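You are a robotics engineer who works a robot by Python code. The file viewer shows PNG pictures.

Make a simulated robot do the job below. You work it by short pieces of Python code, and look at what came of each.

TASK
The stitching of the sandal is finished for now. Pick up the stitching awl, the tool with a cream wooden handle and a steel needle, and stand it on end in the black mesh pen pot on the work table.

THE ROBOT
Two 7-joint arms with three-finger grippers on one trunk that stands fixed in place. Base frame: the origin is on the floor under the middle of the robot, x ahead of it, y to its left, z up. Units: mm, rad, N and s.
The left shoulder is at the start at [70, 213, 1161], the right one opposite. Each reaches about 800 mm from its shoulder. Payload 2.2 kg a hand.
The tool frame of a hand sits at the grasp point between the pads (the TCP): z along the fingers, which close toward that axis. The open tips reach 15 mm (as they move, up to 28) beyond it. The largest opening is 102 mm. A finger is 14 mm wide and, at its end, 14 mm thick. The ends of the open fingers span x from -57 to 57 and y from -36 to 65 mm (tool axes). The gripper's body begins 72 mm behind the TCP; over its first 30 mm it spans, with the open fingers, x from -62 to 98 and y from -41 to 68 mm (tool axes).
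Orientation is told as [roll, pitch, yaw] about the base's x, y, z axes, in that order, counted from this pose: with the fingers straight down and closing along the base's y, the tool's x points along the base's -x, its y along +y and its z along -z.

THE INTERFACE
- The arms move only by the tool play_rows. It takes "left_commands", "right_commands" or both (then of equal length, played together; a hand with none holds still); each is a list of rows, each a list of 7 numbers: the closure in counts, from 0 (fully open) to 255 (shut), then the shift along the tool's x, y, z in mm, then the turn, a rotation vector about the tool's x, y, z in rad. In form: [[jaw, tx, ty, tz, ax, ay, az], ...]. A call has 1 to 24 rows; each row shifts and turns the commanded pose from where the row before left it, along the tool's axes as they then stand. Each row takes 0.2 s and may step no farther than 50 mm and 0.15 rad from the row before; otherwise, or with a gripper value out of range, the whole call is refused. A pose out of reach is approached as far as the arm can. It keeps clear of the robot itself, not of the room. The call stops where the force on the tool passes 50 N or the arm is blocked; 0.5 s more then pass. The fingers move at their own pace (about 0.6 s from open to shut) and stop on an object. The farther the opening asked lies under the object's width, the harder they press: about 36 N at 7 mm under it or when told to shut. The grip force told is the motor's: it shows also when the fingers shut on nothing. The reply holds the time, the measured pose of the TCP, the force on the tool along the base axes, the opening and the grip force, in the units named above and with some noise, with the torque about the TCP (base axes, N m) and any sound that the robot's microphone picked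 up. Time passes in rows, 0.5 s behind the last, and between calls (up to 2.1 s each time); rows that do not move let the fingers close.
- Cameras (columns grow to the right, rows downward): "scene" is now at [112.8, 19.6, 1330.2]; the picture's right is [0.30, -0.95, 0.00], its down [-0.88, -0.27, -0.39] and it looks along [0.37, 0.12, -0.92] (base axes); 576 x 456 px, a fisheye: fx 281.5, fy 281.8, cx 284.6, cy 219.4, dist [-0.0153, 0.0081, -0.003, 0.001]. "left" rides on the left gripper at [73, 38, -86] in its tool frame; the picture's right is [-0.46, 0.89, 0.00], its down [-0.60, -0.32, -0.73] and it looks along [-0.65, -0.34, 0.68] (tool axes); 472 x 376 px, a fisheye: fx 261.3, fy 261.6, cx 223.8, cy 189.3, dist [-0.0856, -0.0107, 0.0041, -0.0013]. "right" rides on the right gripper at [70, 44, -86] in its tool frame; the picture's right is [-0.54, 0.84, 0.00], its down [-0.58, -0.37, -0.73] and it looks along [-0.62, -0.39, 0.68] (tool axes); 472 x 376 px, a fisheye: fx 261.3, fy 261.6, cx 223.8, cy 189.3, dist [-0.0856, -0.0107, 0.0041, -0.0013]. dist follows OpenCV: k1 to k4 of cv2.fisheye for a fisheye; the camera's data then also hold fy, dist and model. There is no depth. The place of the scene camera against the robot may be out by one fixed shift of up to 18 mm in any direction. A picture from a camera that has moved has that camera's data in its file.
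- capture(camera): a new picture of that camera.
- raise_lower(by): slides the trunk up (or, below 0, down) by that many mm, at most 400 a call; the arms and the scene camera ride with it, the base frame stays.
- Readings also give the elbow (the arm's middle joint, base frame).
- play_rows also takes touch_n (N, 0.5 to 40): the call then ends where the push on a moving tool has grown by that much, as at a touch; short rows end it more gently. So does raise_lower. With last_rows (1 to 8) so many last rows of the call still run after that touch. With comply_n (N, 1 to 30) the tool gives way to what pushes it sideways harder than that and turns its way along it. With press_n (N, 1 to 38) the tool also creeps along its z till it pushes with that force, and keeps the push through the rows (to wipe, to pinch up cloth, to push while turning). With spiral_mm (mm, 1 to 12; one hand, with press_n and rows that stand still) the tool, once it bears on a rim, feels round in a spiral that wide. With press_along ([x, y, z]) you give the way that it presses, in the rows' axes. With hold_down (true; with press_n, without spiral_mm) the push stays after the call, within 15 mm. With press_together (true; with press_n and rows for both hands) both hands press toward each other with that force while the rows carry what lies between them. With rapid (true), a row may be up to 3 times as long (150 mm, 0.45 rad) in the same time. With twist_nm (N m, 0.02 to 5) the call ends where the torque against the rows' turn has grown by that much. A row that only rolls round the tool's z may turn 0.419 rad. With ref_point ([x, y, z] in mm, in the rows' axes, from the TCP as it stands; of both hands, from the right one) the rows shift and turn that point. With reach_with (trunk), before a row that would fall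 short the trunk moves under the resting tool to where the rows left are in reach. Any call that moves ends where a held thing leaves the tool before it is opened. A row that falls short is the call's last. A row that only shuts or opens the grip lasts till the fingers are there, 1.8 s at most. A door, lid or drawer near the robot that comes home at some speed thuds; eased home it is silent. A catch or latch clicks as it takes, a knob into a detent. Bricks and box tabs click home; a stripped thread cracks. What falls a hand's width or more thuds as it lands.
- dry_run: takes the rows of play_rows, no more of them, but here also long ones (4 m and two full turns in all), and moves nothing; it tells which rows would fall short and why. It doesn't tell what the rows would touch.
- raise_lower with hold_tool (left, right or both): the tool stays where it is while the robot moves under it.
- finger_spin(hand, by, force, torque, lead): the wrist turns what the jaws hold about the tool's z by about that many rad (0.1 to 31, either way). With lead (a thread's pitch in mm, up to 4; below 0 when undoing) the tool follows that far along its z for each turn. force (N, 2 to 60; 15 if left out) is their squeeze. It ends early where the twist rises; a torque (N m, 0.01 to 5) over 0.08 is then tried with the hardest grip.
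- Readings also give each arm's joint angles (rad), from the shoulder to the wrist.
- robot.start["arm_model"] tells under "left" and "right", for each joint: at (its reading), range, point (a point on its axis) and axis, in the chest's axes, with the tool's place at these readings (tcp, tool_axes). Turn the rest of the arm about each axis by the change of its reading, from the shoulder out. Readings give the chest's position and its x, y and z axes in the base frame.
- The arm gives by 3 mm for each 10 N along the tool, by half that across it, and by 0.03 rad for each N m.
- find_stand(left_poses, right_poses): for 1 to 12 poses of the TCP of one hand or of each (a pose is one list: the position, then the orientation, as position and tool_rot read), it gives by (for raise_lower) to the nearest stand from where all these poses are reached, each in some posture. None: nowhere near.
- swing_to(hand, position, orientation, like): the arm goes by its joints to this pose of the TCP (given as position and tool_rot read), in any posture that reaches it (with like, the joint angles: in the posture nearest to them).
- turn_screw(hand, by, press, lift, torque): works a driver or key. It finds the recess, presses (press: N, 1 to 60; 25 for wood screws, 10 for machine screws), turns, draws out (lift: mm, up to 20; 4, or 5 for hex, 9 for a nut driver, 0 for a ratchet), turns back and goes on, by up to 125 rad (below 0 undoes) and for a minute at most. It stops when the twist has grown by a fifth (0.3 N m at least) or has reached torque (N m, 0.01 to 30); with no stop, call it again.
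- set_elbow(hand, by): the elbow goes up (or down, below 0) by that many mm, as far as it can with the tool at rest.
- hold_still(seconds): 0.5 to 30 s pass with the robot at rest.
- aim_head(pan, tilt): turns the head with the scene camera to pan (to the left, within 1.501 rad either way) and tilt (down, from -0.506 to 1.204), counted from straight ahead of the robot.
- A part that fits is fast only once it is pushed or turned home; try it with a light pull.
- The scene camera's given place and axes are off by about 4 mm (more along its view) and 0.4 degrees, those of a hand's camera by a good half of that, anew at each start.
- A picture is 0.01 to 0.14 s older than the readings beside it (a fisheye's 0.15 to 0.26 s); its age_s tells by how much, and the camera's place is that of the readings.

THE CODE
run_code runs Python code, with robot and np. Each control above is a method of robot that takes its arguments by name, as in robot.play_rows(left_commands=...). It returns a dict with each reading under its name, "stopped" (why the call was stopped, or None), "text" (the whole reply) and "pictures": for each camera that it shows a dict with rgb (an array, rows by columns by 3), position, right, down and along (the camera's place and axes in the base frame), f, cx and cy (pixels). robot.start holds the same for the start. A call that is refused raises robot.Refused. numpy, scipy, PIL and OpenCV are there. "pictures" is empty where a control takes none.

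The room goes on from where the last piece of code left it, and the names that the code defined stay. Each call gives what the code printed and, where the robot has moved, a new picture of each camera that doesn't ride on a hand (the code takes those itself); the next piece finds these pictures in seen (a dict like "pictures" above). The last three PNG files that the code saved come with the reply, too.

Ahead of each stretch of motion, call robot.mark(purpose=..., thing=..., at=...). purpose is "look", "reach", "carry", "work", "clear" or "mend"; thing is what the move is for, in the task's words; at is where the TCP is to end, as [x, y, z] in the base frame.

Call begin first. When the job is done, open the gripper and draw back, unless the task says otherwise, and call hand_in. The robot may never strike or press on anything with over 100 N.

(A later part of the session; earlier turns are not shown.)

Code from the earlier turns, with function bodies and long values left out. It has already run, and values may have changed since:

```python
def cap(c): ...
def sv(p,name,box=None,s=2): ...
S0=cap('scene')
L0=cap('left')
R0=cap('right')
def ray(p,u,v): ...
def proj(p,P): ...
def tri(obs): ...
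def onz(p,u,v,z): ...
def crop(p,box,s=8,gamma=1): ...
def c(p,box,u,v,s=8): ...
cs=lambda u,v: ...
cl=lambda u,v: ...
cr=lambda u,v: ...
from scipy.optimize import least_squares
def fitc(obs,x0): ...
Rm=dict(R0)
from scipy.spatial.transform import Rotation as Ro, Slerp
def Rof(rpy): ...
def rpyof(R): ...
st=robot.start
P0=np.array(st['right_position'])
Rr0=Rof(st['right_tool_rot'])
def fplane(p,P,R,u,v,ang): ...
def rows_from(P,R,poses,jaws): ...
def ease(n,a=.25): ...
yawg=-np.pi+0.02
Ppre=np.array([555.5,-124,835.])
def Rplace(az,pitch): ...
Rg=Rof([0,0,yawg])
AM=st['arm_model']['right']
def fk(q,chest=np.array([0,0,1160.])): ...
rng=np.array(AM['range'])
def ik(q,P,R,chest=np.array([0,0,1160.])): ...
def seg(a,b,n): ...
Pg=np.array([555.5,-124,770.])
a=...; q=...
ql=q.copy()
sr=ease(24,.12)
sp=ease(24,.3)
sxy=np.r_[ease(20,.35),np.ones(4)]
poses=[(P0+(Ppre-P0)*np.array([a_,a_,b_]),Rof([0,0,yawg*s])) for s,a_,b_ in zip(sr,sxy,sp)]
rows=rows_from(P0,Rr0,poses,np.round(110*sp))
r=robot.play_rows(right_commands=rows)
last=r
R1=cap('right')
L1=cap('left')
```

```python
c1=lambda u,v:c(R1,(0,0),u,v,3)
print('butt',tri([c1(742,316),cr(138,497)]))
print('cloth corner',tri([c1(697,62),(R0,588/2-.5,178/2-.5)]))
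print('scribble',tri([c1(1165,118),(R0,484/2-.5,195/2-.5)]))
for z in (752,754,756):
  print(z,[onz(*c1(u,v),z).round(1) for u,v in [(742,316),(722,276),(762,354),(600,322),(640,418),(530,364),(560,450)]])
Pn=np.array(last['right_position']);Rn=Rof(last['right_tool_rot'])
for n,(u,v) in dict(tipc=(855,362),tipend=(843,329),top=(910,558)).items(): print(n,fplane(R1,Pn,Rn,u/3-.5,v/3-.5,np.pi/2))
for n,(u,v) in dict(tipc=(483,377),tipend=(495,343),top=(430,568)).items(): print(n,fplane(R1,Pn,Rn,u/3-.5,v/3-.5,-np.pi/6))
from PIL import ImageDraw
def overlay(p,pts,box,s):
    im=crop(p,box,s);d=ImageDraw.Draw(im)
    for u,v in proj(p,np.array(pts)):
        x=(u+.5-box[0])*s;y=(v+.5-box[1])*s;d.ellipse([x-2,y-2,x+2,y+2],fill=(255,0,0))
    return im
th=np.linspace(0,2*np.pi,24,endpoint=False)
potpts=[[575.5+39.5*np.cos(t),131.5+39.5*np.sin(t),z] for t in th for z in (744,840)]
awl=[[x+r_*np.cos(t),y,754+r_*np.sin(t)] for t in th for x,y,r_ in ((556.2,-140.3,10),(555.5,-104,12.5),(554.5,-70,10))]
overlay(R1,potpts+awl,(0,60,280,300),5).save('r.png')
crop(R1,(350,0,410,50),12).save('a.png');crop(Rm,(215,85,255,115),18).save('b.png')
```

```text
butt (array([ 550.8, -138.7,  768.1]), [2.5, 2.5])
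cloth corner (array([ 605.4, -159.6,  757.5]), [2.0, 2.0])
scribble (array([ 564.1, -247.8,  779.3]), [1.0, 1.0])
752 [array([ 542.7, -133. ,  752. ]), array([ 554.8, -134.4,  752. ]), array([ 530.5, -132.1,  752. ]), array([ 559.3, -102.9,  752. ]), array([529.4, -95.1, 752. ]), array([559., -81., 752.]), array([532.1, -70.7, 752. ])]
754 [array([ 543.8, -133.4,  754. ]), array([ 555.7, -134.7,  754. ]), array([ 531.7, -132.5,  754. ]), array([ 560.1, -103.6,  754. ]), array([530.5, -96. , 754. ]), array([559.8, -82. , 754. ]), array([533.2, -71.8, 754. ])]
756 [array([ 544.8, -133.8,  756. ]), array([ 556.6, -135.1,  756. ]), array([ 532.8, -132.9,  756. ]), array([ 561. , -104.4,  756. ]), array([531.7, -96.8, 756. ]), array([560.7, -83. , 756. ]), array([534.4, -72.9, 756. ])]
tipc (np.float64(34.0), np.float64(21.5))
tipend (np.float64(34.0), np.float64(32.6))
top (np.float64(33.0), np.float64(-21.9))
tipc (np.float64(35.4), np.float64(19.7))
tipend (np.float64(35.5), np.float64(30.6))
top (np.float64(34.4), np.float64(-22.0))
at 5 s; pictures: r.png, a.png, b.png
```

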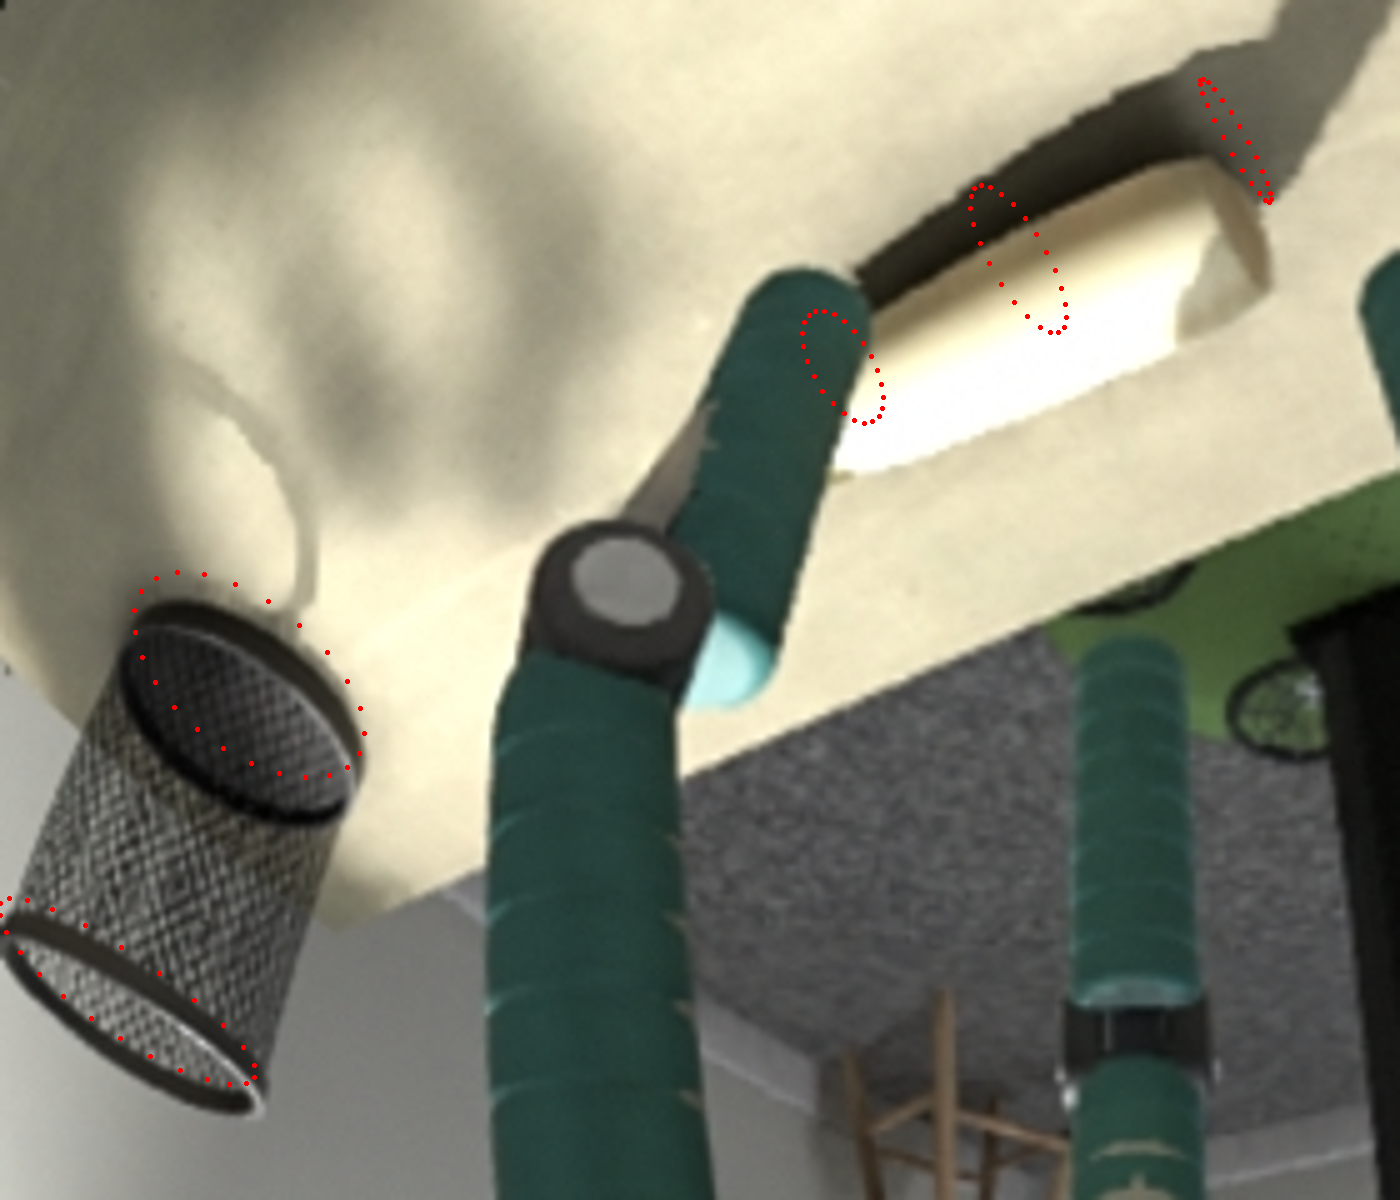

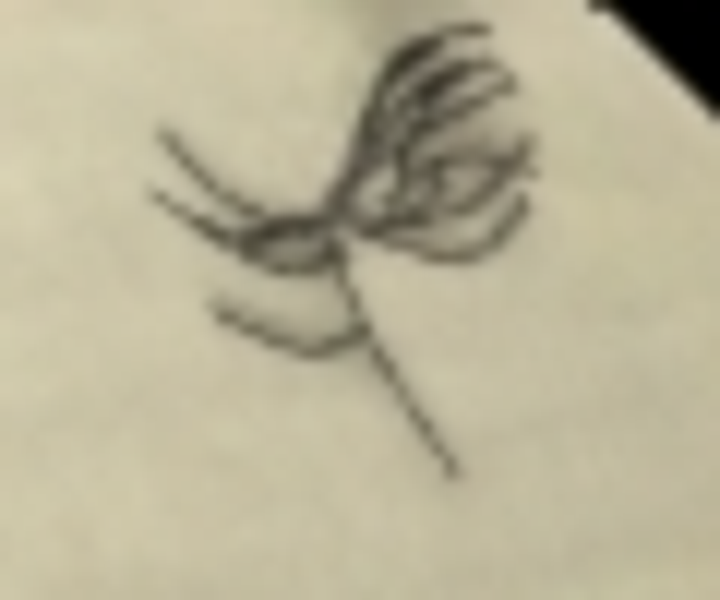

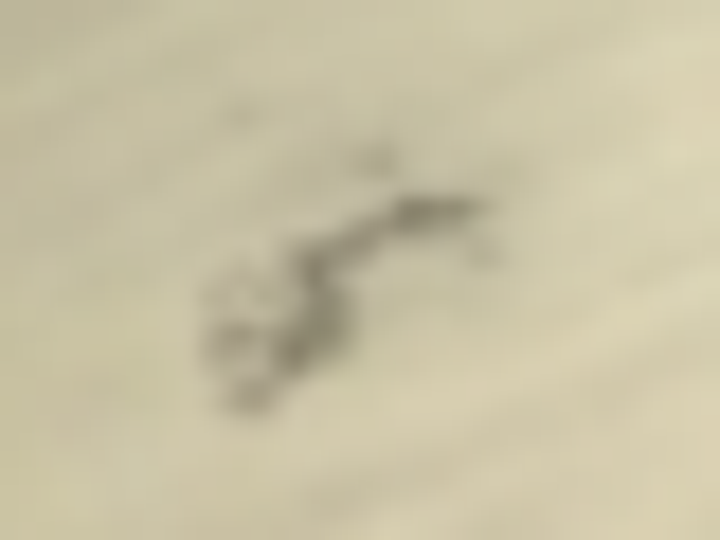

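```python
c5=lambda u,v:c(R1,(0,60),u,v,5)
feats=dict(ferrule=[cl(238,508),cr(425,370),cs(828,612)],tip=[cl(402,408),cr(628,291)],
 bottom=[cl(893,235),cr(1022,257),cs(261,415),c5(240,712)],rim=[cl(877,443),cr(1237,380),cs(274,232),c5(130,1015)],
 butt=[cr(138,497),c5(1232,222)],cloth=[c1(697,62),(R0,293.5,88.5),cl(148,735)],
 knot=[c(R1,(350,0),335,225,12),c(R0,(215,85),312,265,18)])
for k,v in feats.items(): print(k,tri([o for o in v if o[0] is not S0]), tri([o for o in v if o[0] is R0 or o[0] is R1]) if sum(o[0] is R1 for o in v) else '')
def adj(p,x):
    M=np.stack([p['right'],p['down'],p['along']],1);M2=M@Ro.from_rotvec(x[3:6]).as_matrix()
    q=dict(p);q['position']=p['position']+M@x[:3];q['right'],q['down'],q['along']=M2.T;q['f']=p['f']*(1+x[6]);q['fy']=p['fy']*(1+x[6]);return q
names=list(feats)
def cams(x): return {id(S0):adj(S0,x[:7]),id(L0):adj(L0,x[7:14]),id(R0):adj(R0,x[14:21]),id(R1):adj(R1,x[14:21])}
def res(x):
    C=cams(x);out=[]
    for i,k in enumerate(names):
        for p,u,v in feats[k]: out+=list((proj(C[id(p)],x[21+3*i:24+3*i])-[u,v])/.8)
    out+=list(x[:7]/[10,10,10,.007,.007,.007,.005]);s=[2.5,2.5,3,.005,.005,.005,.005]
    return np.r_[out,x[7:14]/s,x[14:21]/s]
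x0=np.r_[np.zeros(21),np.concatenate([tri(feats[k])[0] for k in names])]
sol=least_squares(res,x0,x_scale='jac');X=sol.x
np.set_printoptions(suppress=True,linewidth=150)
print(X[:21].reshape(3,7).round(4));print(sol.fun.round(1))
for i,k in enumerate(names):print(k,X[21+3*i:24+3*i].round(1))
for i in range(4):
    p=cap('right');print(p['position'],p['along'],p['right'])
print(R1['position'],R1['along'],Rn.T@(R1['position']-Pn),Rn.T@R1['along'],Rr0.T@(R0['position']-P0),Rr0.T@R0['along'])
for z in (742,750,756): print(z,[onz(*o,z).round(1) for o in (cr(0,230),cr(600,20),c1(420,643),c1(780,485),c1(1300,278))])
```

```text
ferrule (array([554.5, -64.1, 754.8]), [0.7, 0.7]) 
tip (array([554. ,  -4.2, 752.1]), [1.0, 1.0]) 
bottom (array([573.9, 130.1, 750.8]), [2.1, 2.7, 2.0]) (array([572.7, 125.6, 754.1]), [1.2, 1.2])
rim (array([573.3, 131.3, 841.4]), [1.7, 1.6, 1.6]) (array([572.5, 128. , 843. ]), [0.1, 0.1])
butt (array([ 551.3, -138.5,  767.2]), [2.6, 2.6]) (array([ 551.3, -138.5,  767.2]), [2.6, 2.6])
cloth (array([ 607.5, -158.2,  749.5]), [3.3, 3.7, 3.0]) (array([ 605.4, -159.6,  757.5]), [2.0, 2.0])
knot (array([ 570.6, -267.2,  748.9]), [5.6, 5.6]) (array([ 570.6, -267.2,  748.9]), [5.6, 5.6])
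[[-12.516   -2.2361  -0.0535   0.0003  -0.0041  -0.0011   0.0001]
 [ -0.4599  -0.8636  -1.605    0.0015  -0.0025  -0.0001  -0.0027]
 [  0.7255  -1.6722  -2.1933   0.0056   0.0016   0.0017   0.0031]]
[-0.2 -0.1  0.   0.2 -0.1  0.  -0.2 -0.3  0.1  0.3  0.3 -0.   0.2  0.7  0.   0.3  0.4  0.1  0.1 -0.1 -0.5  0.3 -0.2 -0.4  0.1  0.1 -0.   0.  -0.
  0.  -0.5  0.1 -1.2 -0.  -0.3  0.4  0.8 -0.6  0.9 -1.5 -1.3 -0.2 -0.   0.  -0.6 -0.2  0.  -0.2 -0.3 -0.5  0.3 -0.5 -0.  -0.5  0.3 -0.7 -0.7  1.1
  0.3  0.3  0.6]
ferrule [549.5 -62.  759. ]
tip [549.3  -2.7 755.8]
bottom [573.3 131.1 748.2]
rim [572.6 131.8 839.3]
butt [ 550.5 -137.2  760.5]
cloth [ 606.3 -159.5  747.5]
knot [ 570.3 -266.9  744.8]
[ 628.8 -165.7  919.4] [-0.6256  0.3813 -0.6805] [-0.5226 -0.8527  0.0026]
[ 628.8 -165.7  919.4] [-0.6256  0.3813 -0.6805] [-0.5226 -0.8527  0.0026]
[ 628.8 -165.7  919.4] [-0.6256  0.3813 -0.6805] [-0.5226 -0.8527  0.0026]
[ 628.8 -165.7  919.4] [-0.6256  0.3813 -0.6805] [-0.5226 -0.8527  0.0026]
[ 628.8 -165.7  919.4] [-0.6256  0.3813 -0.6805] [ 70.61488461  43.90852826 -84.82457909] [-0.61792512 -0.39175217  0.6815747 ] [ 68.56873134  45.55452315 -85.82310005] [-0.61592478 -0.39349962  0.68262311]
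742 [array([ 488.8, -135.7,  742. ]), array([487.8,  26.4, 742. ]), array([481.6,  39.8, 742. ]), array([ 480.6, -113.3,  742. ]), array([ 477.4, -316.5,  742. ])]
750 [array([ 486.8, -136.3,  750. ]), array([485.9,  22.8, 750. ]), array([488.2,  30.5, 750. ]), array([ 487.3, -115.7,  750. ]), array([ 484.2, -309.7,  750. ])]
756 [array([ 485.4, -136.7,  756. ]), array([484.4,  20.2, 756. ]), array([493.2,  23.6, 756. ]), array([ 492.3, -117.5,  756. ]), array([ 489.4, -304.6,  756. ])]
at 5 s; pictures: none, as the robot has not moved
```

```python
rr=robot.capture(camera='right');print(rr['text'])
R1a=adj(R1,X[14:21]);R0a=adj(R0,X[14:21])
for P_ in (R1,R1a):
  print([onz(P_,u/3-.5,v/3-.5,761).round(1) for u,v in [(742,316),(722,276),(762,354),(600,322),(640,418),(530,364),(560,450)]])
print(fk(last['right_joint angles'],np.array(last['chest position']))[0])
awl=[[x+r_*np.cos(t),y,761+r_*np.sin(t)] for t in th for x,y,r_ in ((550.3,-137.2,9.5),(550,-104,12),(549.5,-69,10))]
overlay(R1a,awl,(140,60,300,180),7).save('r.png')
```

```text
taken
[array([ 547.4, -134.8,  761. ]), array([ 558.8, -136. ,  761. ]), array([ 535.8, -133.9,  761. ]), array([ 563. , -106.3,  761. ]), array([534.7, -98.9, 761. ]), array([562.8, -85.5, 761. ]), array([537.3, -75.8, 761. ])]
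[array([ 549.8, -137.5,  761. ]), array([ 561.2, -138.8,  761. ]), array([ 538.3, -136.6,  761. ]), array([ 565.5, -109.1,  761. ]), array([ 537.3, -101.8,  761. ]), array([565.2, -88.5, 761. ]), array([539.9, -78.9, 761. ])]
[ 557.24071027 -123.03255823  834.07192698]
at 5 s; pictures: r.png
```

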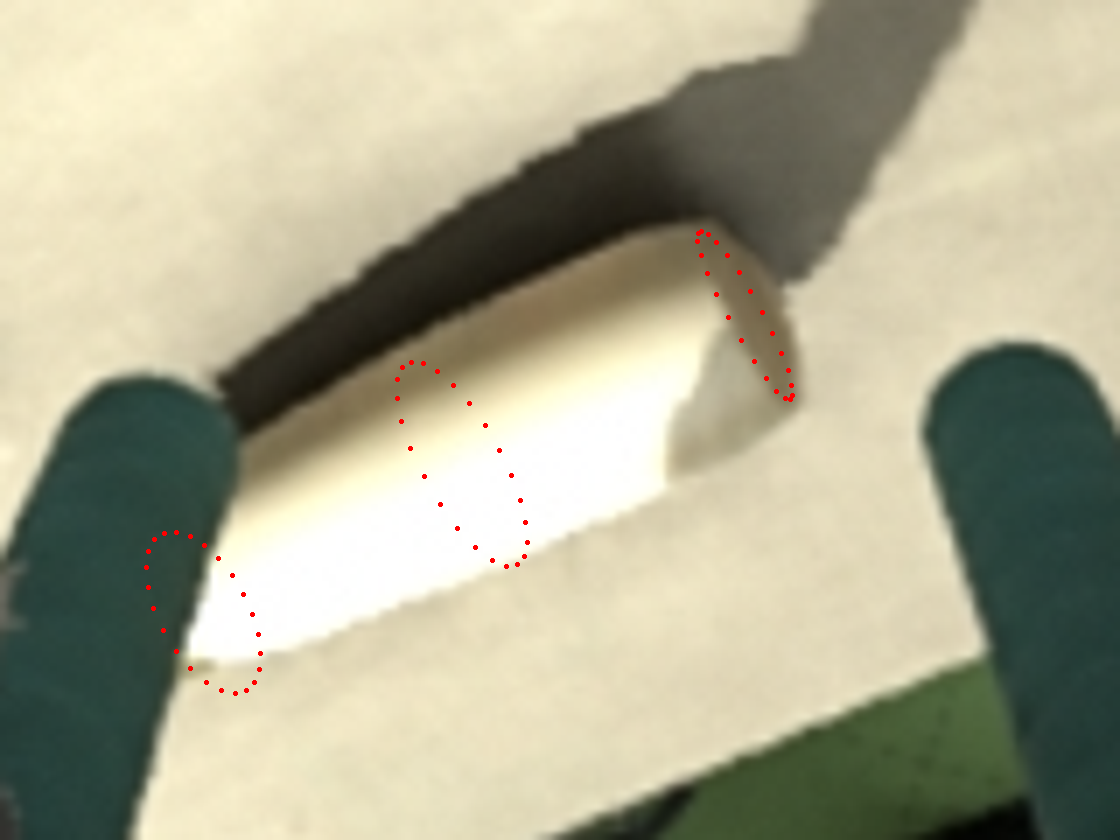

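```python
def cur(): return np.array(last['right_position']),Rof(last['right_tool_rot'])
def show(r):
    print('\n'.join(l for l in r['text'].split('\n') if not l.startswith(('left_','chest axes','head','trunk'))))
Pn,Rn=cur()
Pg=np.array([550.3,-121.7,779.3]);Rg=Rof([0,0,-np.pi+0.008])
sp=ease(10,.3);sxy=np.r_[ease(6,.3),np.ones(4)]
sl=Slerp([0,1],Ro.from_matrix([Rn,Rg]))
poses=[(Pn+(Pg-Pn)*np.array([a_,a_,b_]),sl(min(a_,1)).as_matrix()) for a_,b_ in zip(sxy,sp)]
robot.mark(purpose='reach',thing='stitching awl',at=Pg.tolist())
last=robot.play_rows(right_commands=rows_from(Pn,Rn,poses,np.round(110+20*sxy)),touch_n=4);show(last)
R2=cap('right');overlay(adj(R2,X[14:21]),awl,(60,60,360,300),4).save('r.png')
```

```text
time: 8.2
right_position: [549.4, -122.5, 780.0]
right_tool_rot: [0.0, 0.001, -3.137]
right_ft_force: [-1.1, -0.1, 0.3]
right_ft_torque: [0.01, 0.0, 0.0]
right_opening: 48.1
right_gripper_force: 0.0
right_joint angles: [1.344, 0.372, -1.773, 1.168, -1.663, 1.227, 0.827]
right_elbow: [350.7, -296.4, 1089.6]
right joints allow a turn about the tool's z of: [2.094, -3.84]
chest position: [0.2, -0.3, 1159.9]
at 8 s; pictures: scene, r.png
```

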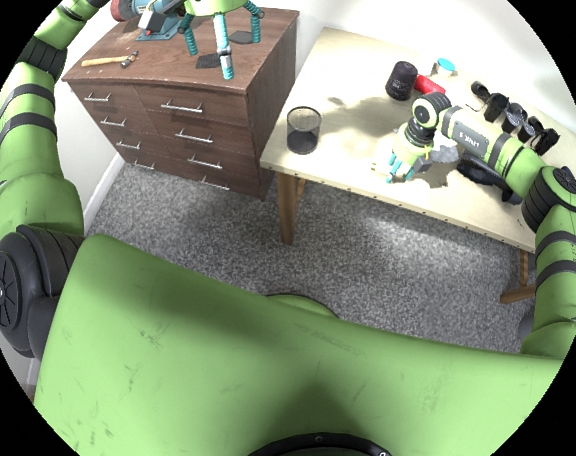

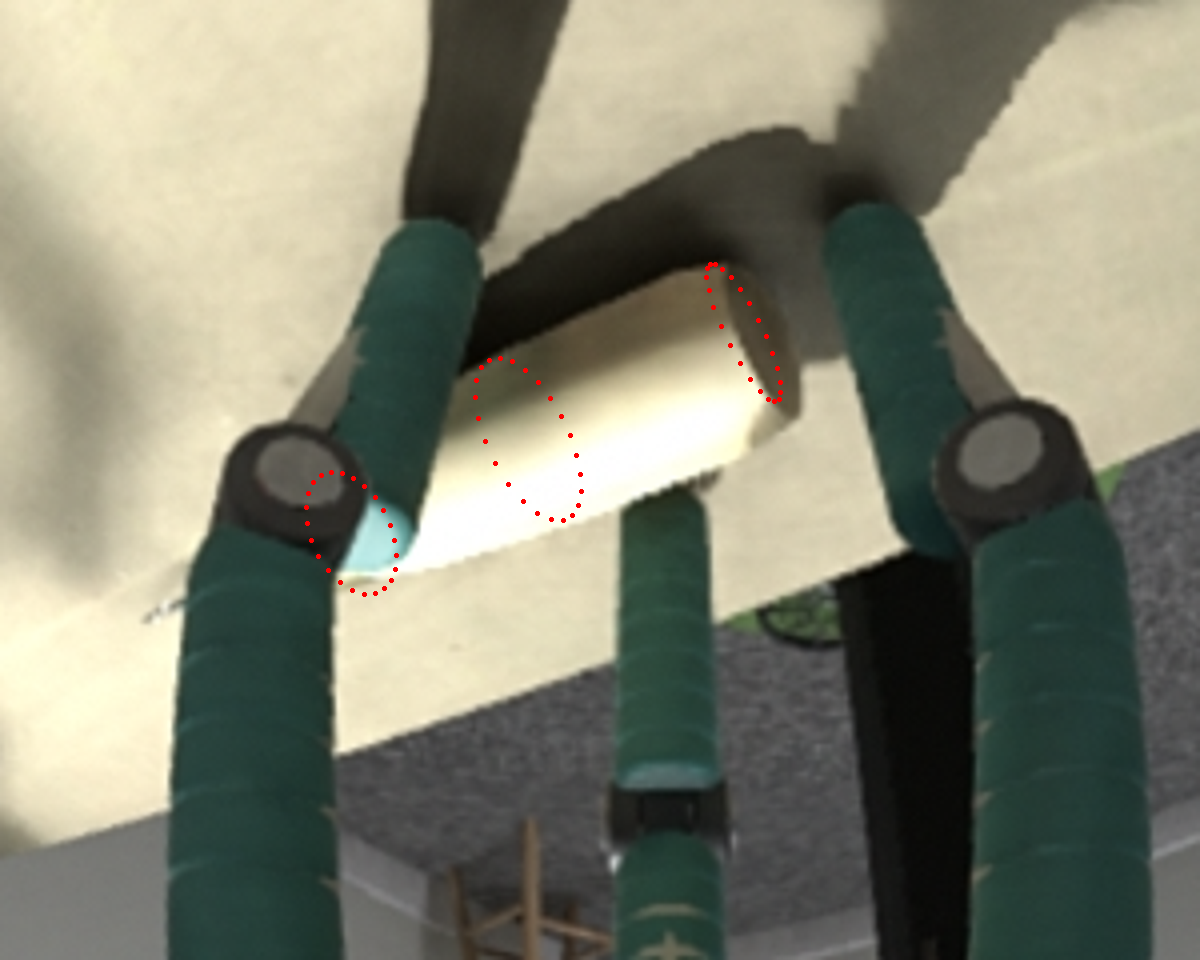

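```python
last=robot.play_rows(right_commands=[[j,0,0,0,0,0,0] for j in (155,175,195,195)]);show(last)
R3=cap('right');overlay(adj(R3,X[14:21]),awl,(60,60,360,300),4).save('r.png')
```

```text
time: 9.5
right_position: [549.8, -121.0, 779.6]
right_tool_rot: [0.002, 0.001, -3.137]
right_ft_force: [-0.7, 0.5, 0.6]
right_mean force: [-0.05, -0.18, 0.05]
right_ft_torque: [0.0, -0.01, -0.01]
right_opening: 26.4
right_gripper_force: 20.9
right_joint angles: [1.342, 0.368, -1.773, 1.168, -1.665, 1.227, 0.829]
right_elbow: [353.1, -299.0, 1087.9]
right joints allow a turn about the tool's z of: [2.094, -3.84]
chest position: [0.2, -0.3, 1159.9]
at 10 s; pictures: scene, r.png
```

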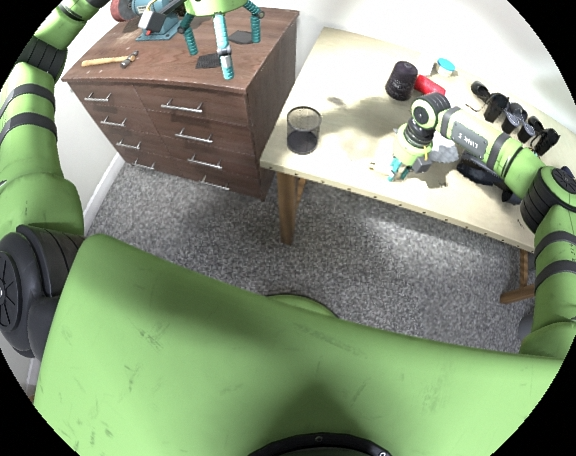

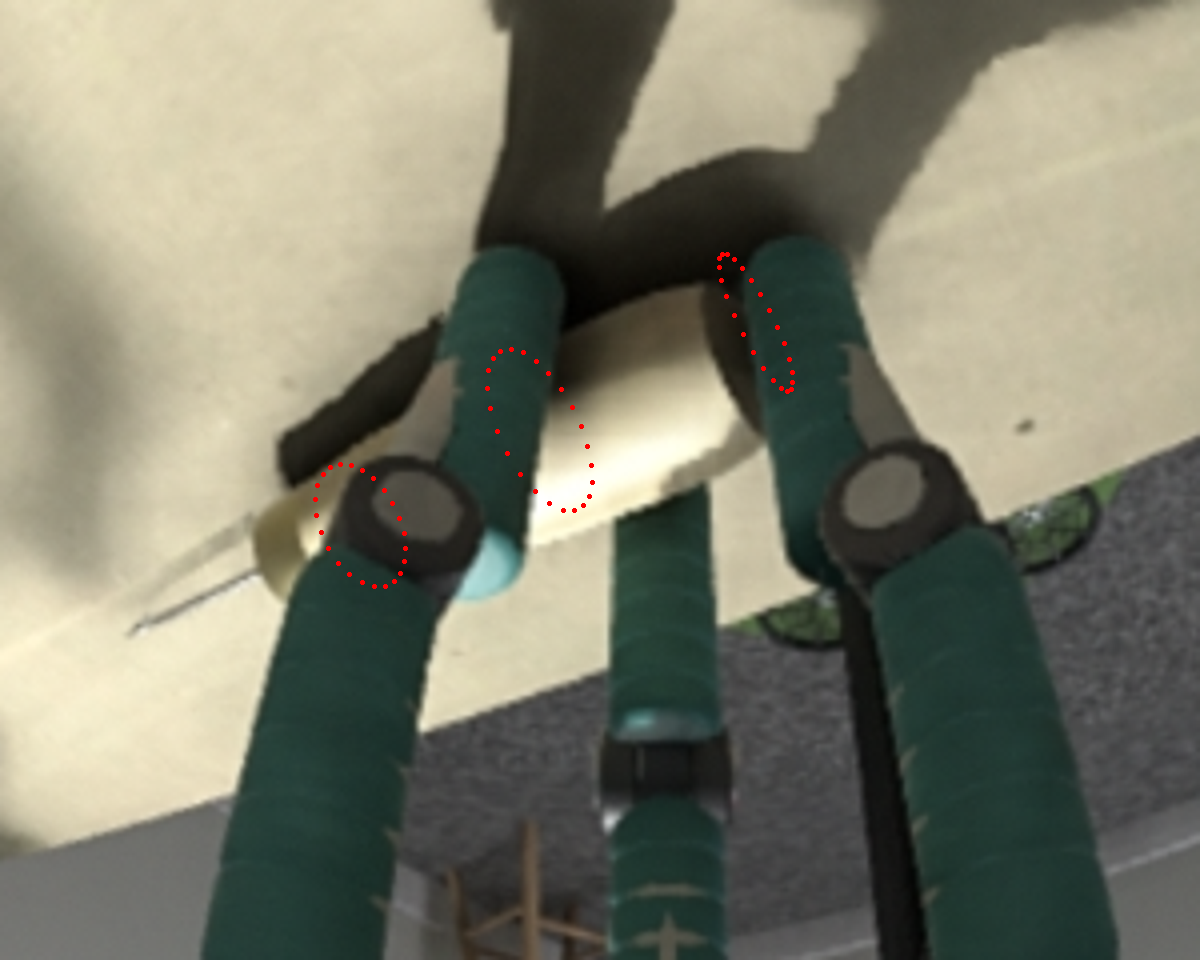

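```python
L3=cap('left');crop(L3,(100,80,250,180)).save('l.png')
Pn,Rn=cur();pot=np.array([573,131.4]);tipT=np.array([0,-122,20.])
az=1.27;Rp=Rplace(az,.14);u_=np.array([np.cos(az),np.sin(az)])
tipgoal=np.r_[pot+5*u_,866];Pp=tipgoal-Rp@tipT
q0=np.array(last['right_joint angles']);ql,_=ik(q0,Pn+[0,0,70],Rn)
qp,e=ik([1.45,.35,-1.85,1.38,-2.1,-.3,-1.1],Pp,Rp);print(qp.round(2),Pp)
N=24;sp=ease(N,.2);sr=np.r_[np.zeros(2),ease(22,.12)]
ctrl=[Pn,Pn+[0,0,150],Pp+[15,-140,15],Pp]
bez=lambda s:(1-s)**3*ctrl[0]+3*s*(1-s)**2*ctrl[1]+3*s*s*(1-s)*ctrl[2]+s**3*ctrl[3]
poses=[(bez(a_),fk(ql+(qp-ql)*b_)[1]) for a_,b_ in zip(sp,sr)]
poses=[(p_,Ro.from_matrix(r_).as_matrix()) for p_,r_ in poses]
rows=rows_from(Pn,Rn,poses,[195]*N);A=np.array(rows)
print(np.linalg.norm(A[:,1:4],axis=1).max(),np.linalg.norm(A[:,4:],axis=1).max())
q=q0
for p_,r_ in poses:
    t=p_+r_@tipT;q,e=ik(q,p_,r_);print(p_.round(),t.round(),round(np.linalg.norm(t[:2]-pot)),q.round(2))
print(robot.dry_run(right_commands=rows)['text'])
ps=poses[1::2]+[(Pp-[0,0,118],Rp),(Pp-[0,0,70]-Rp[:,2]*90,Rp)]
print(robot.dry_run(right_commands=rows_from(Pn,Rn,ps,[195]*14))['text'])
```

```text
[ 1.52  0.3  -1.98  1.37 -2.15 -0.34 -1.01] [573.65772578 133.52026665 989.59721383]
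20.375782444623027 0.156618512654656
[ 550. -121.  782.] [549.   1. 762.] 133 [ 1.35  0.37 -1.77  1.17 -1.66  1.23  0.83]
[ 550. -121.  789.] [549.   1. 769.] 132 [ 1.36  0.38 -1.77  1.19 -1.66  1.25  0.84]
[ 550. -120.  801.] [547.   2. 782.] 132 [ 1.38  0.4  -1.76  1.23 -1.66  1.25  0.84]
[ 551. -118.  817.] [540.   4. 800.] 132 [ 1.41  0.44 -1.76  1.32 -1.68  1.23  0.82]
[ 552. -115.  836.] [529.   6. 822.] 133 [ 1.44  0.5  -1.75  1.43 -1.72  1.19  0.77]
[ 553. -109.  856.] [517.   8. 842.] 135 [ 1.47  0.54 -1.74  1.52 -1.75  1.15  0.7 ]
[ 555. -102.  874.] [507.  10. 860.] 138 [ 1.49  0.58 -1.73  1.6  -1.79  1.1   0.63]
[557. -94. 891.] [497.  12. 874.] 141 [ 1.51  0.61 -1.72  1.67 -1.83  1.05  0.55]
[560. -84. 907.] [489.  15. 885.] 144 [ 1.53  0.64 -1.71  1.72 -1.87  1.    0.47]
[562. -73. 922.] [482.  17. 893.] 146 [ 1.54  0.65 -1.71  1.76 -1.91  0.94  0.38]
[565. -60. 935.] [478.  20. 898.] 147 [ 1.54  0.66 -1.7   1.79 -1.95  0.88  0.29]
[567. -46. 946.] [475.  23. 901.] 146 [ 1.55  0.67 -1.7   1.81 -1.99  0.81  0.2 ]
[570. -31. 957.] [476.  27. 902.] 143 [ 1.54  0.66 -1.7   1.82 -2.04  0.73  0.1 ]
[572. -15. 966.] [478.  32. 901.] 137 [ 1.54  0.65 -1.71  1.81 -2.08  0.66  0.01]
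[574.   2. 974.] [483.  39. 898.] 129 [ 1.54  0.63 -1.72  1.8  -2.13  0.57 -0.08]
[575.  20. 980.] [490.  47. 895.] 118 [ 1.53  0.61 -1.73  1.78 -2.18  0.48 -0.17]
[576.  38. 985.] [500.  58. 890.] 104 [ 1.52  0.58 -1.74  1.75 -2.23  0.39 -0.26]
[577.  58. 989.] [511.  70. 885.] 87 [ 1.51  0.54 -1.76  1.71 -2.29  0.29 -0.34]
[577.  78. 991.] [523.  85. 880.] 68 [ 1.49  0.5  -1.77  1.66 -2.36  0.19 -0.41]
[576.  98. 991.] [536. 101. 875.] 48 [ 1.47  0.45 -1.78  1.59 -2.43  0.08 -0.48]
[575. 113. 991.] [550. 114. 870.] 29 [ 1.44  0.41 -1.78  1.52 -2.51 -0.03 -0.55]
[575. 124. 990.] [564. 126. 867.] 11 [ 1.42  0.37 -1.78  1.45 -2.57 -0.15 -0.62]
[574. 131. 990.] [572. 133. 866.] 2 [ 1.4   0.35 -1.78  1.39 -2.61 -0.22 -0.66]
[574. 134. 990.] [574. 136. 866.] 5 [ 1.39  0.34 -1.78  1.37 -2.63 -0.25 -0.68]
every row is in reach
every row is in reach
at 10 s; pictures: scene, l.png
```

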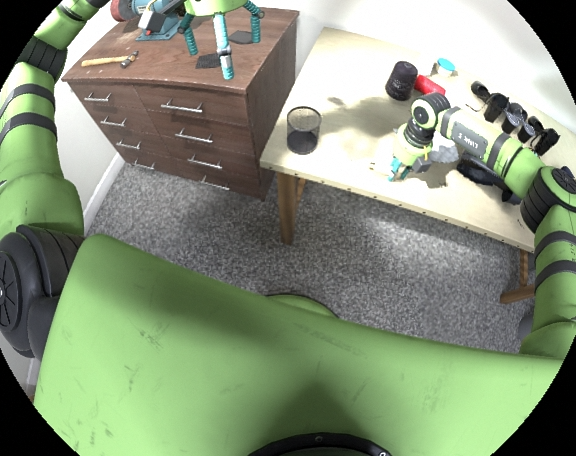

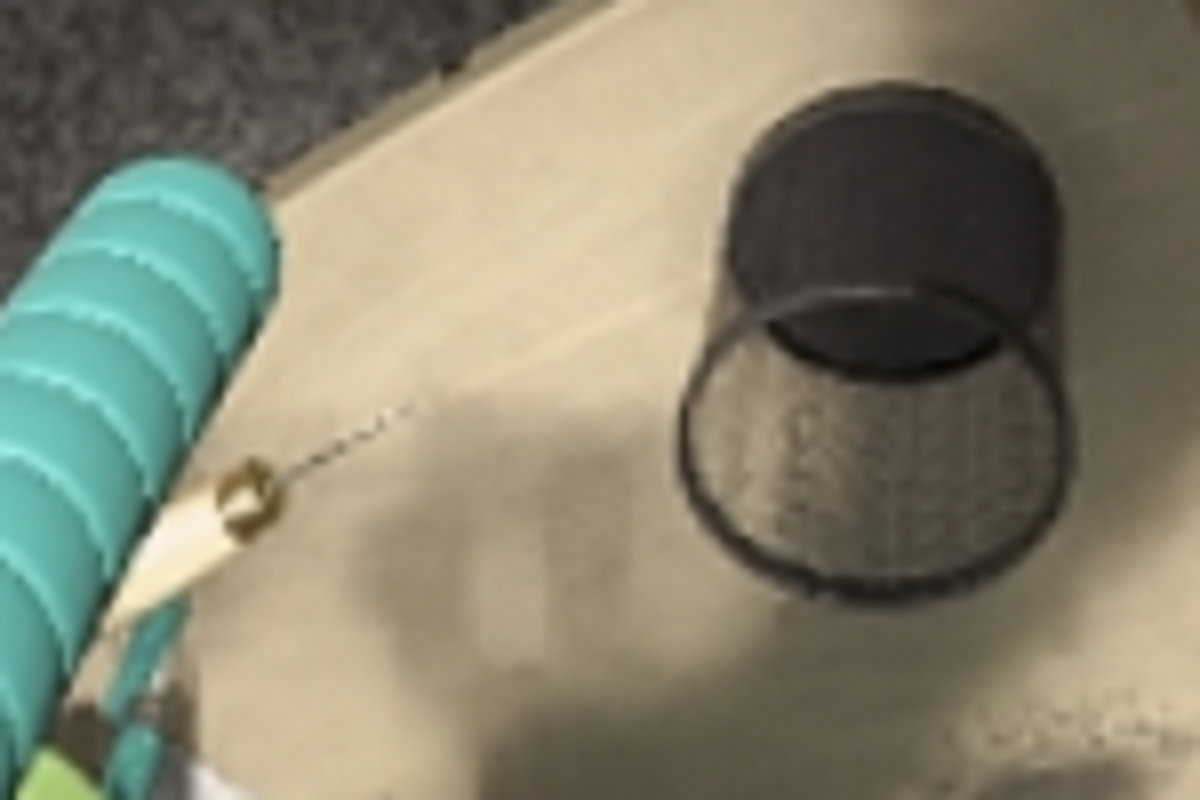

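```python
sr=np.r_[np.zeros(1),ease(23,.11)]
poses=[(bez(a_),Ro.from_matrix(fk(ql+(qp-ql)*b_)[1]).as_matrix()) for a_,b_ in zip(sp,sr)]
rows=rows_from(Pn,Rn,poses,[195]*N);A=np.array(rows)
m=np.linalg.norm(A[:,4:],axis=1).max();t=robot.dry_run(right_commands=rows)['text'];print(m,t)
assert m<.15 and t.startswith('every')
robot.mark(purpose='carry',thing='stitching awl',at=Pp.tolist())
last=robot.play_rows(right_commands=rows);show(last)
R4=cap('right');L4=cap('left');sv(R4,'r.png',None,3);crop(L4,(100,60,280,240),6).save('l.png')
```

```text
0.14788933228315043 every row is in reach
time: 14.7
right_position: [571.5, 131.5, 989.7]
right_tool_rot: [1.433, 0.002, -0.291]
right_ft_force: [0.0, 0.1, -0.2]
right_ft_torque: [-0.03, 0.0, -0.02]
right_opening: 26.0
right_gripper_force: 21.0
right_joint angles: [1.438, 0.339, -1.848, 1.379, -2.457, -0.284, -0.798]
right_elbow: [357.8, -288.0, 1115.5]
right joints allow a turn about the tool's z of: [4.189, -2.443]
chest position: [0.2, -0.2, 1160.1]
at 15 s; pictures: scene, r.png, l.png
```

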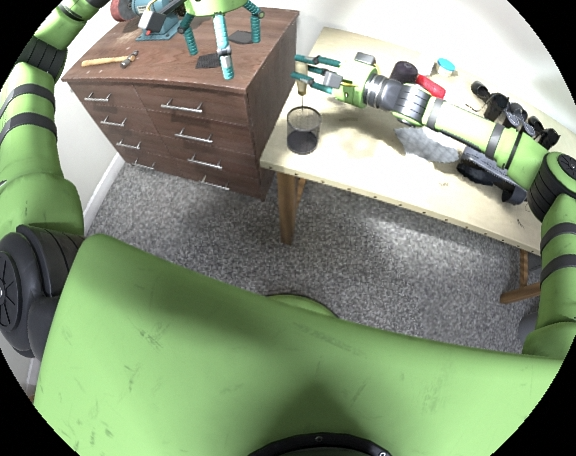

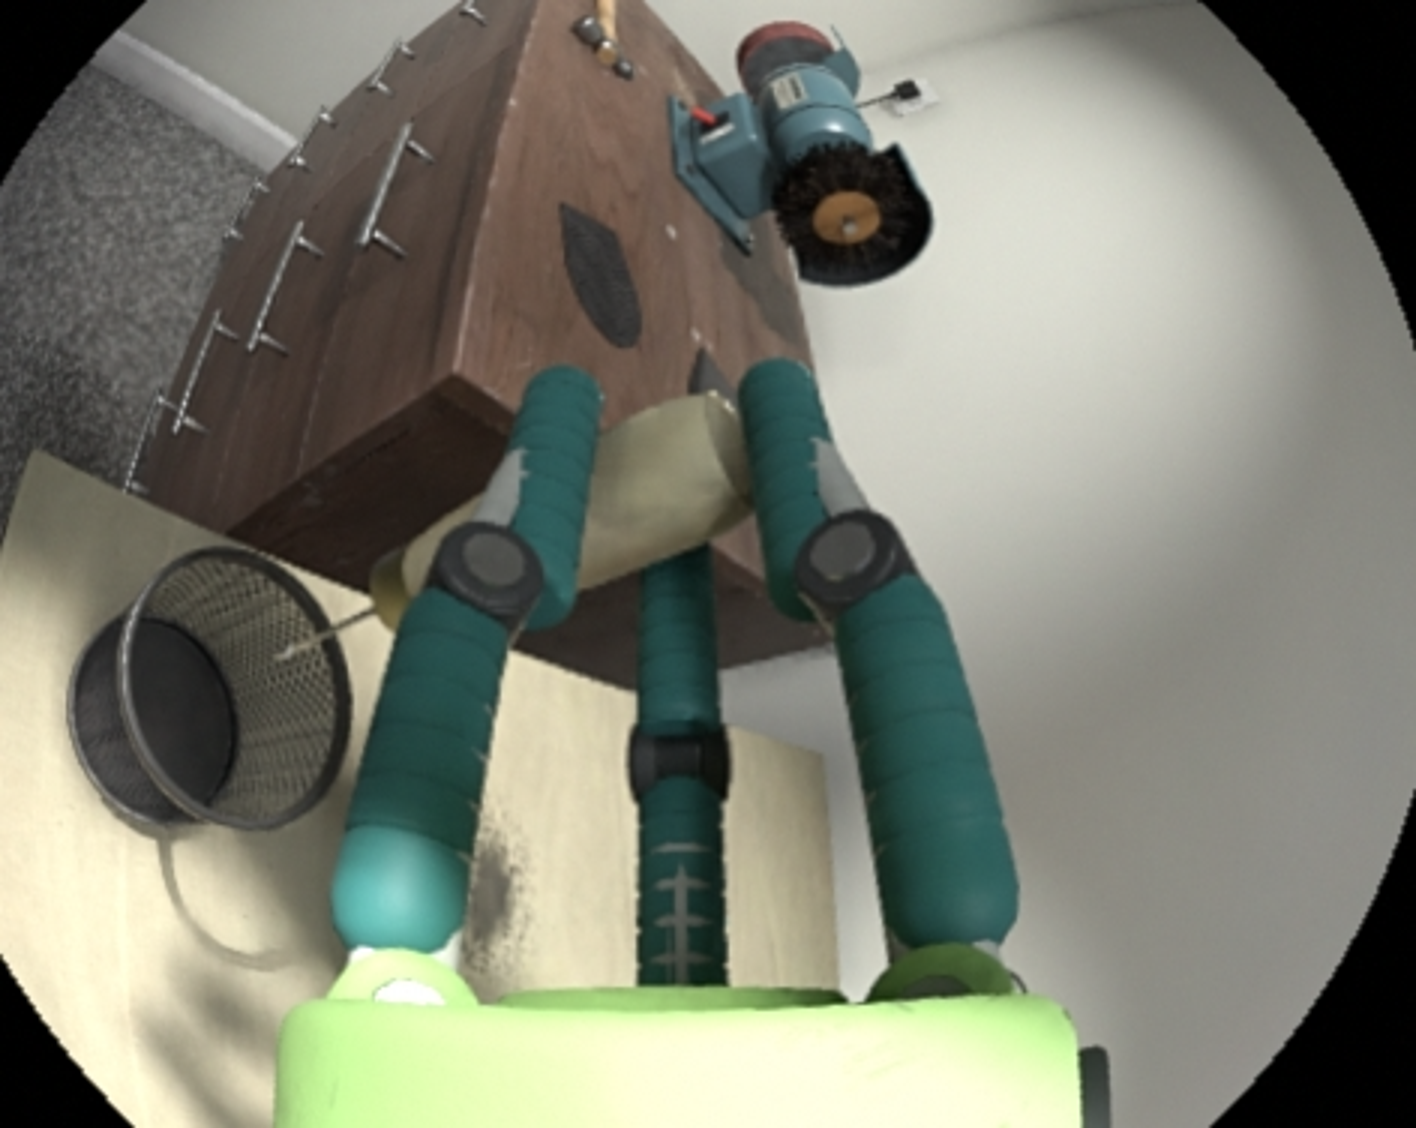

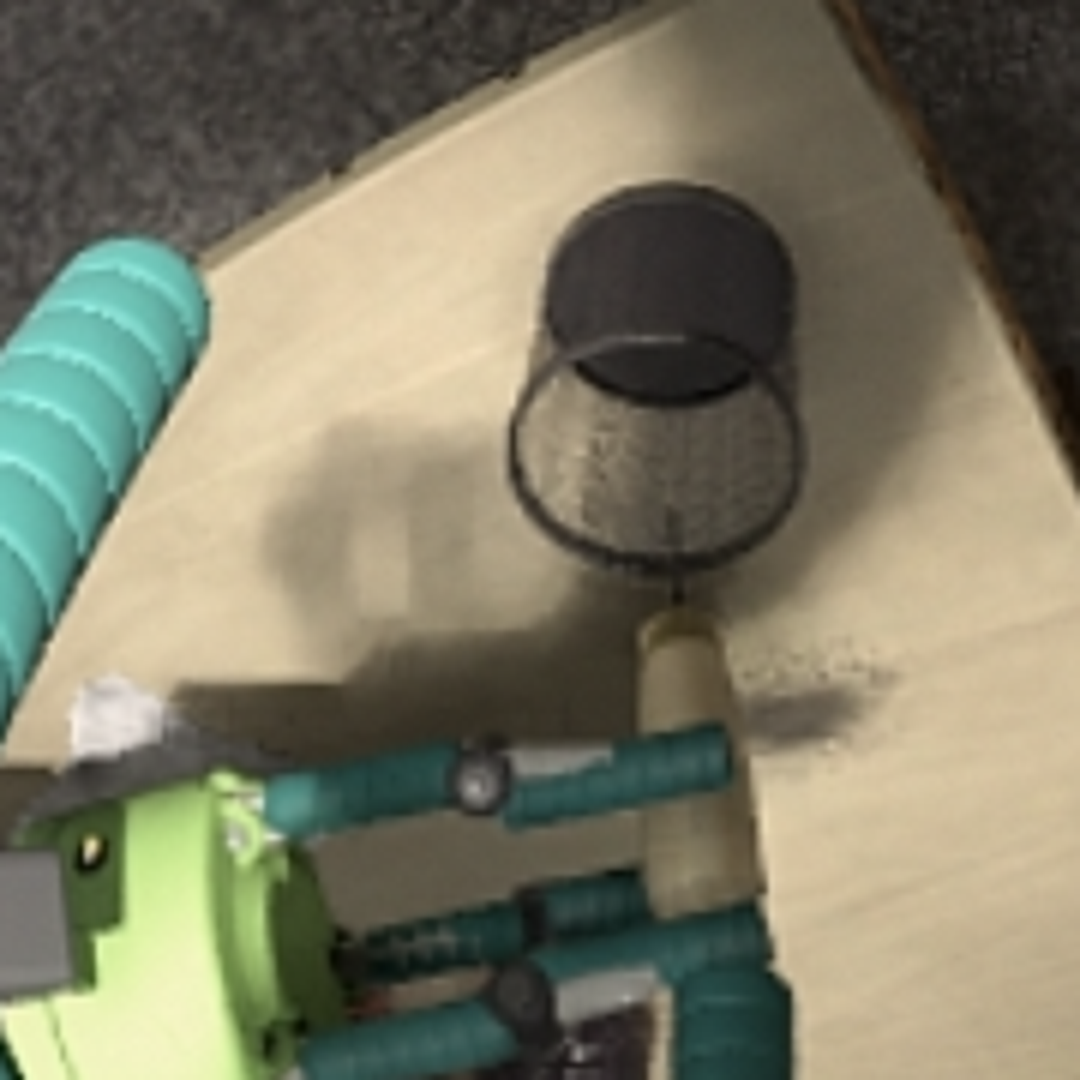

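```python
R4a=adj(R4,X[14:21]);L4a=adj(L4,X[7:14])
a4=lambda u,v:c(R4a,(0,0),u,v,3);b4=lambda u,v:c(L4a,(100,60),u,v,6)
tip=tri([a4(276,660),b4(673,503)]);print('tip',tip)
Pn,Rn=cur();print(Rn.T@(tip[0]-Pn))
print('rim',fitc([a4(125,680),a4(225,553),a4(345,700),a4(255,822),a4(160,770),a4(305,600),a4(160,580),a4(325,775),b4(514,447),b4(660,340),b4(801,454),b4(660,565)],[573,131,839,39]))
print('bottom',tri([a4(153,722),b4(670,296)]))
```

```text
tip (array([573.3, 137. , 865.1]), [0.5, 0.5])
[  -0.39551615 -122.6237327    22.8454316 ]
rim (array([571.1, 132.5, 844.7,  38.8]), array([ 0.5,  0.4,  0.7,  0.5, -0. , -0.2, -0.1, -0.4,  0.2, -1. ,  0.4, -0.9]))
bottom (array([572.4, 131.8, 750.9]), [0.4, 0.4])
at 15 s; pictures: none, as the robot has not moved
```

```python
robot.mark(purpose='carry',thing='stitching awl',at=(Pn-[0,0,115]).tolist())
dn=Rn.T@np.array([0,0,-1.])
mk=lambda ds:[[195,*map(float,dn*d),0,0,0] for d in ds]
last=robot.play_rows(right_commands=mk([5,12,18,20,20,15,10,5]));show(last)
assert last['stopped'] is None and np.linalg.norm(last['right_ft_force'])<2.5
last=robot.play_rows(right_commands=mk([2.5,2,1.5,1.5,1.5,1.5,1.5,1.5]),touch_n=2);show(last)
R5=cap('right');L5=cap('left');sv(R5,'r.png',None,2);crop(L5,(130,70,270,210),7).save('l.png')
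```

```text
time: 16.8
right_position: [571.5, 131.4, 886.5]
right_tool_rot: [1.432, 0.004, -0.293]
right_ft_force: [0.0, 1.1, -1.2]
right_ft_torque: [0.01, 0.04, -0.01]
right_opening: 26.0
right_gripper_force: 20.4
right_joint angles: [1.236, 0.225, -1.906, 1.105, -2.433, -0.466, -0.935]
right_elbow: [348.1, -253.3, 1053.6]
right joints allow a turn about the tool's z of: [4.189, -2.269]
chest position: [0.3, -0.2, 1160.0]
time: 18.5
right_position: [571.6, 132.2, 879.5]
right_tool_rot: [1.434, 0.004, -0.293]
right_ft_force: [-1.1, 0.3, 0.9]
right_ft_torque: [0.03, -0.01, 0.01]
right_opening: 26.0
right_gripper_force: 20.3
right_joint angles: [1.223, 0.215, -1.909, 1.079, -2.436, -0.482, -0.937]
right_elbow: [349.3, -250.8, 1049.2]
right joints allow a turn about the tool's z of: [4.189, -2.269]
chest position: [0.2, -0.3, 1160.1]
stopped in row 6 (right hand): the force on the tool changed by as much as was asked; the commanded pose now lies on the row's line, as far along as the tool got
at 18 s; pictures: scene, r.png, l.png
```

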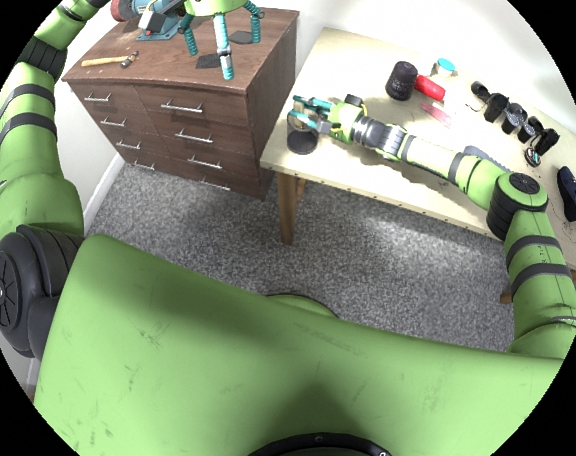

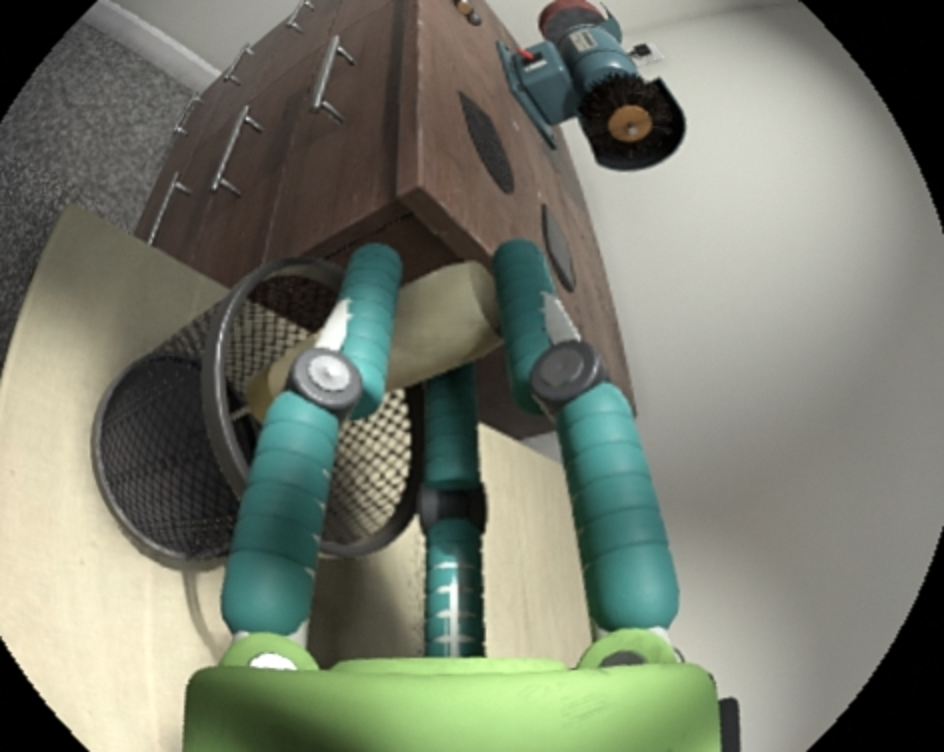

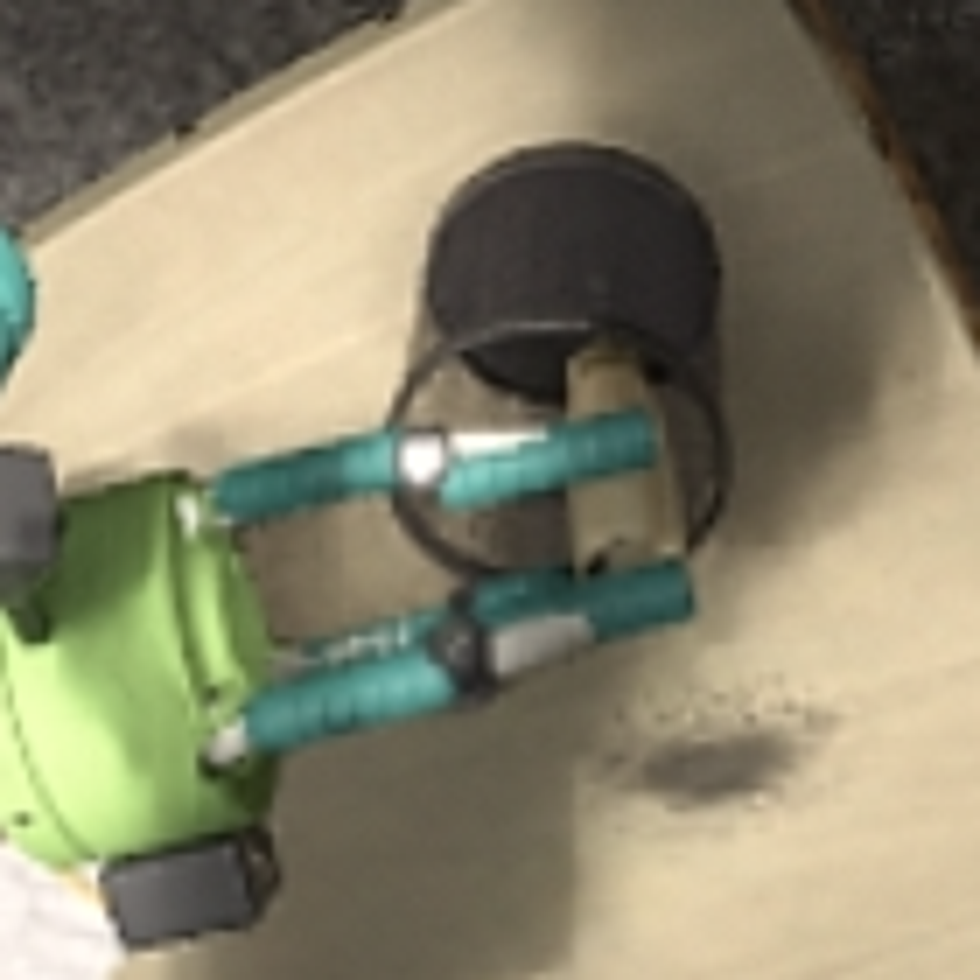

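```python
Pn,Rn=cur();Pe=Pn-Rn[:,2]*110+[0,0,70]
robot.mark(purpose='clear',thing='stitching awl',at=Pe.tolist())
se=ease(9,.4)
rows=[[j,0,0,0,0,0,0] for j in (175,160,148,148)]+rows_from(Pn,Rn,[(Pn+(Pe-Pn)*s,Rn) for s in se],[148,148,148,148,120,90,60,30,0])
t=robot.dry_run(right_commands=rows)['text'];print(t);assert t.startswith('every')
last=robot.play_rows(right_commands=rows);show(last)
R6=cap('right');L6=cap('left');S6=cap('scene');sv(R6,'r.png',None,3);crop(L6,(160,70,270,190),8,.7).save('l.png');crop(S6,(265,80,345,170),10).save('s.png')
```

```text
every row is in reach
time: 21.5
right_position: [539.8, 27.7, 963.8]
right_tool_rot: [1.429, 0.0, -0.292]
right_ft_force: [0.5, -0.1, -0.1]
right_ft_torque: [0.02, 0.04, 0.02]
right_opening: 100.2
right_gripper_force: 0.1
right_joint angles: [1.438, 0.644, -1.937, 1.616, -2.433, -0.382, -0.92]
right_elbow: [322.1, -373.8, 1119.3]
right joints allow a turn about the tool's z of: [4.189, -2.269]
chest position: [0.2, -0.4, 1160.1]
at 21 s; pictures: scene, r.png, l.png, s.png
```

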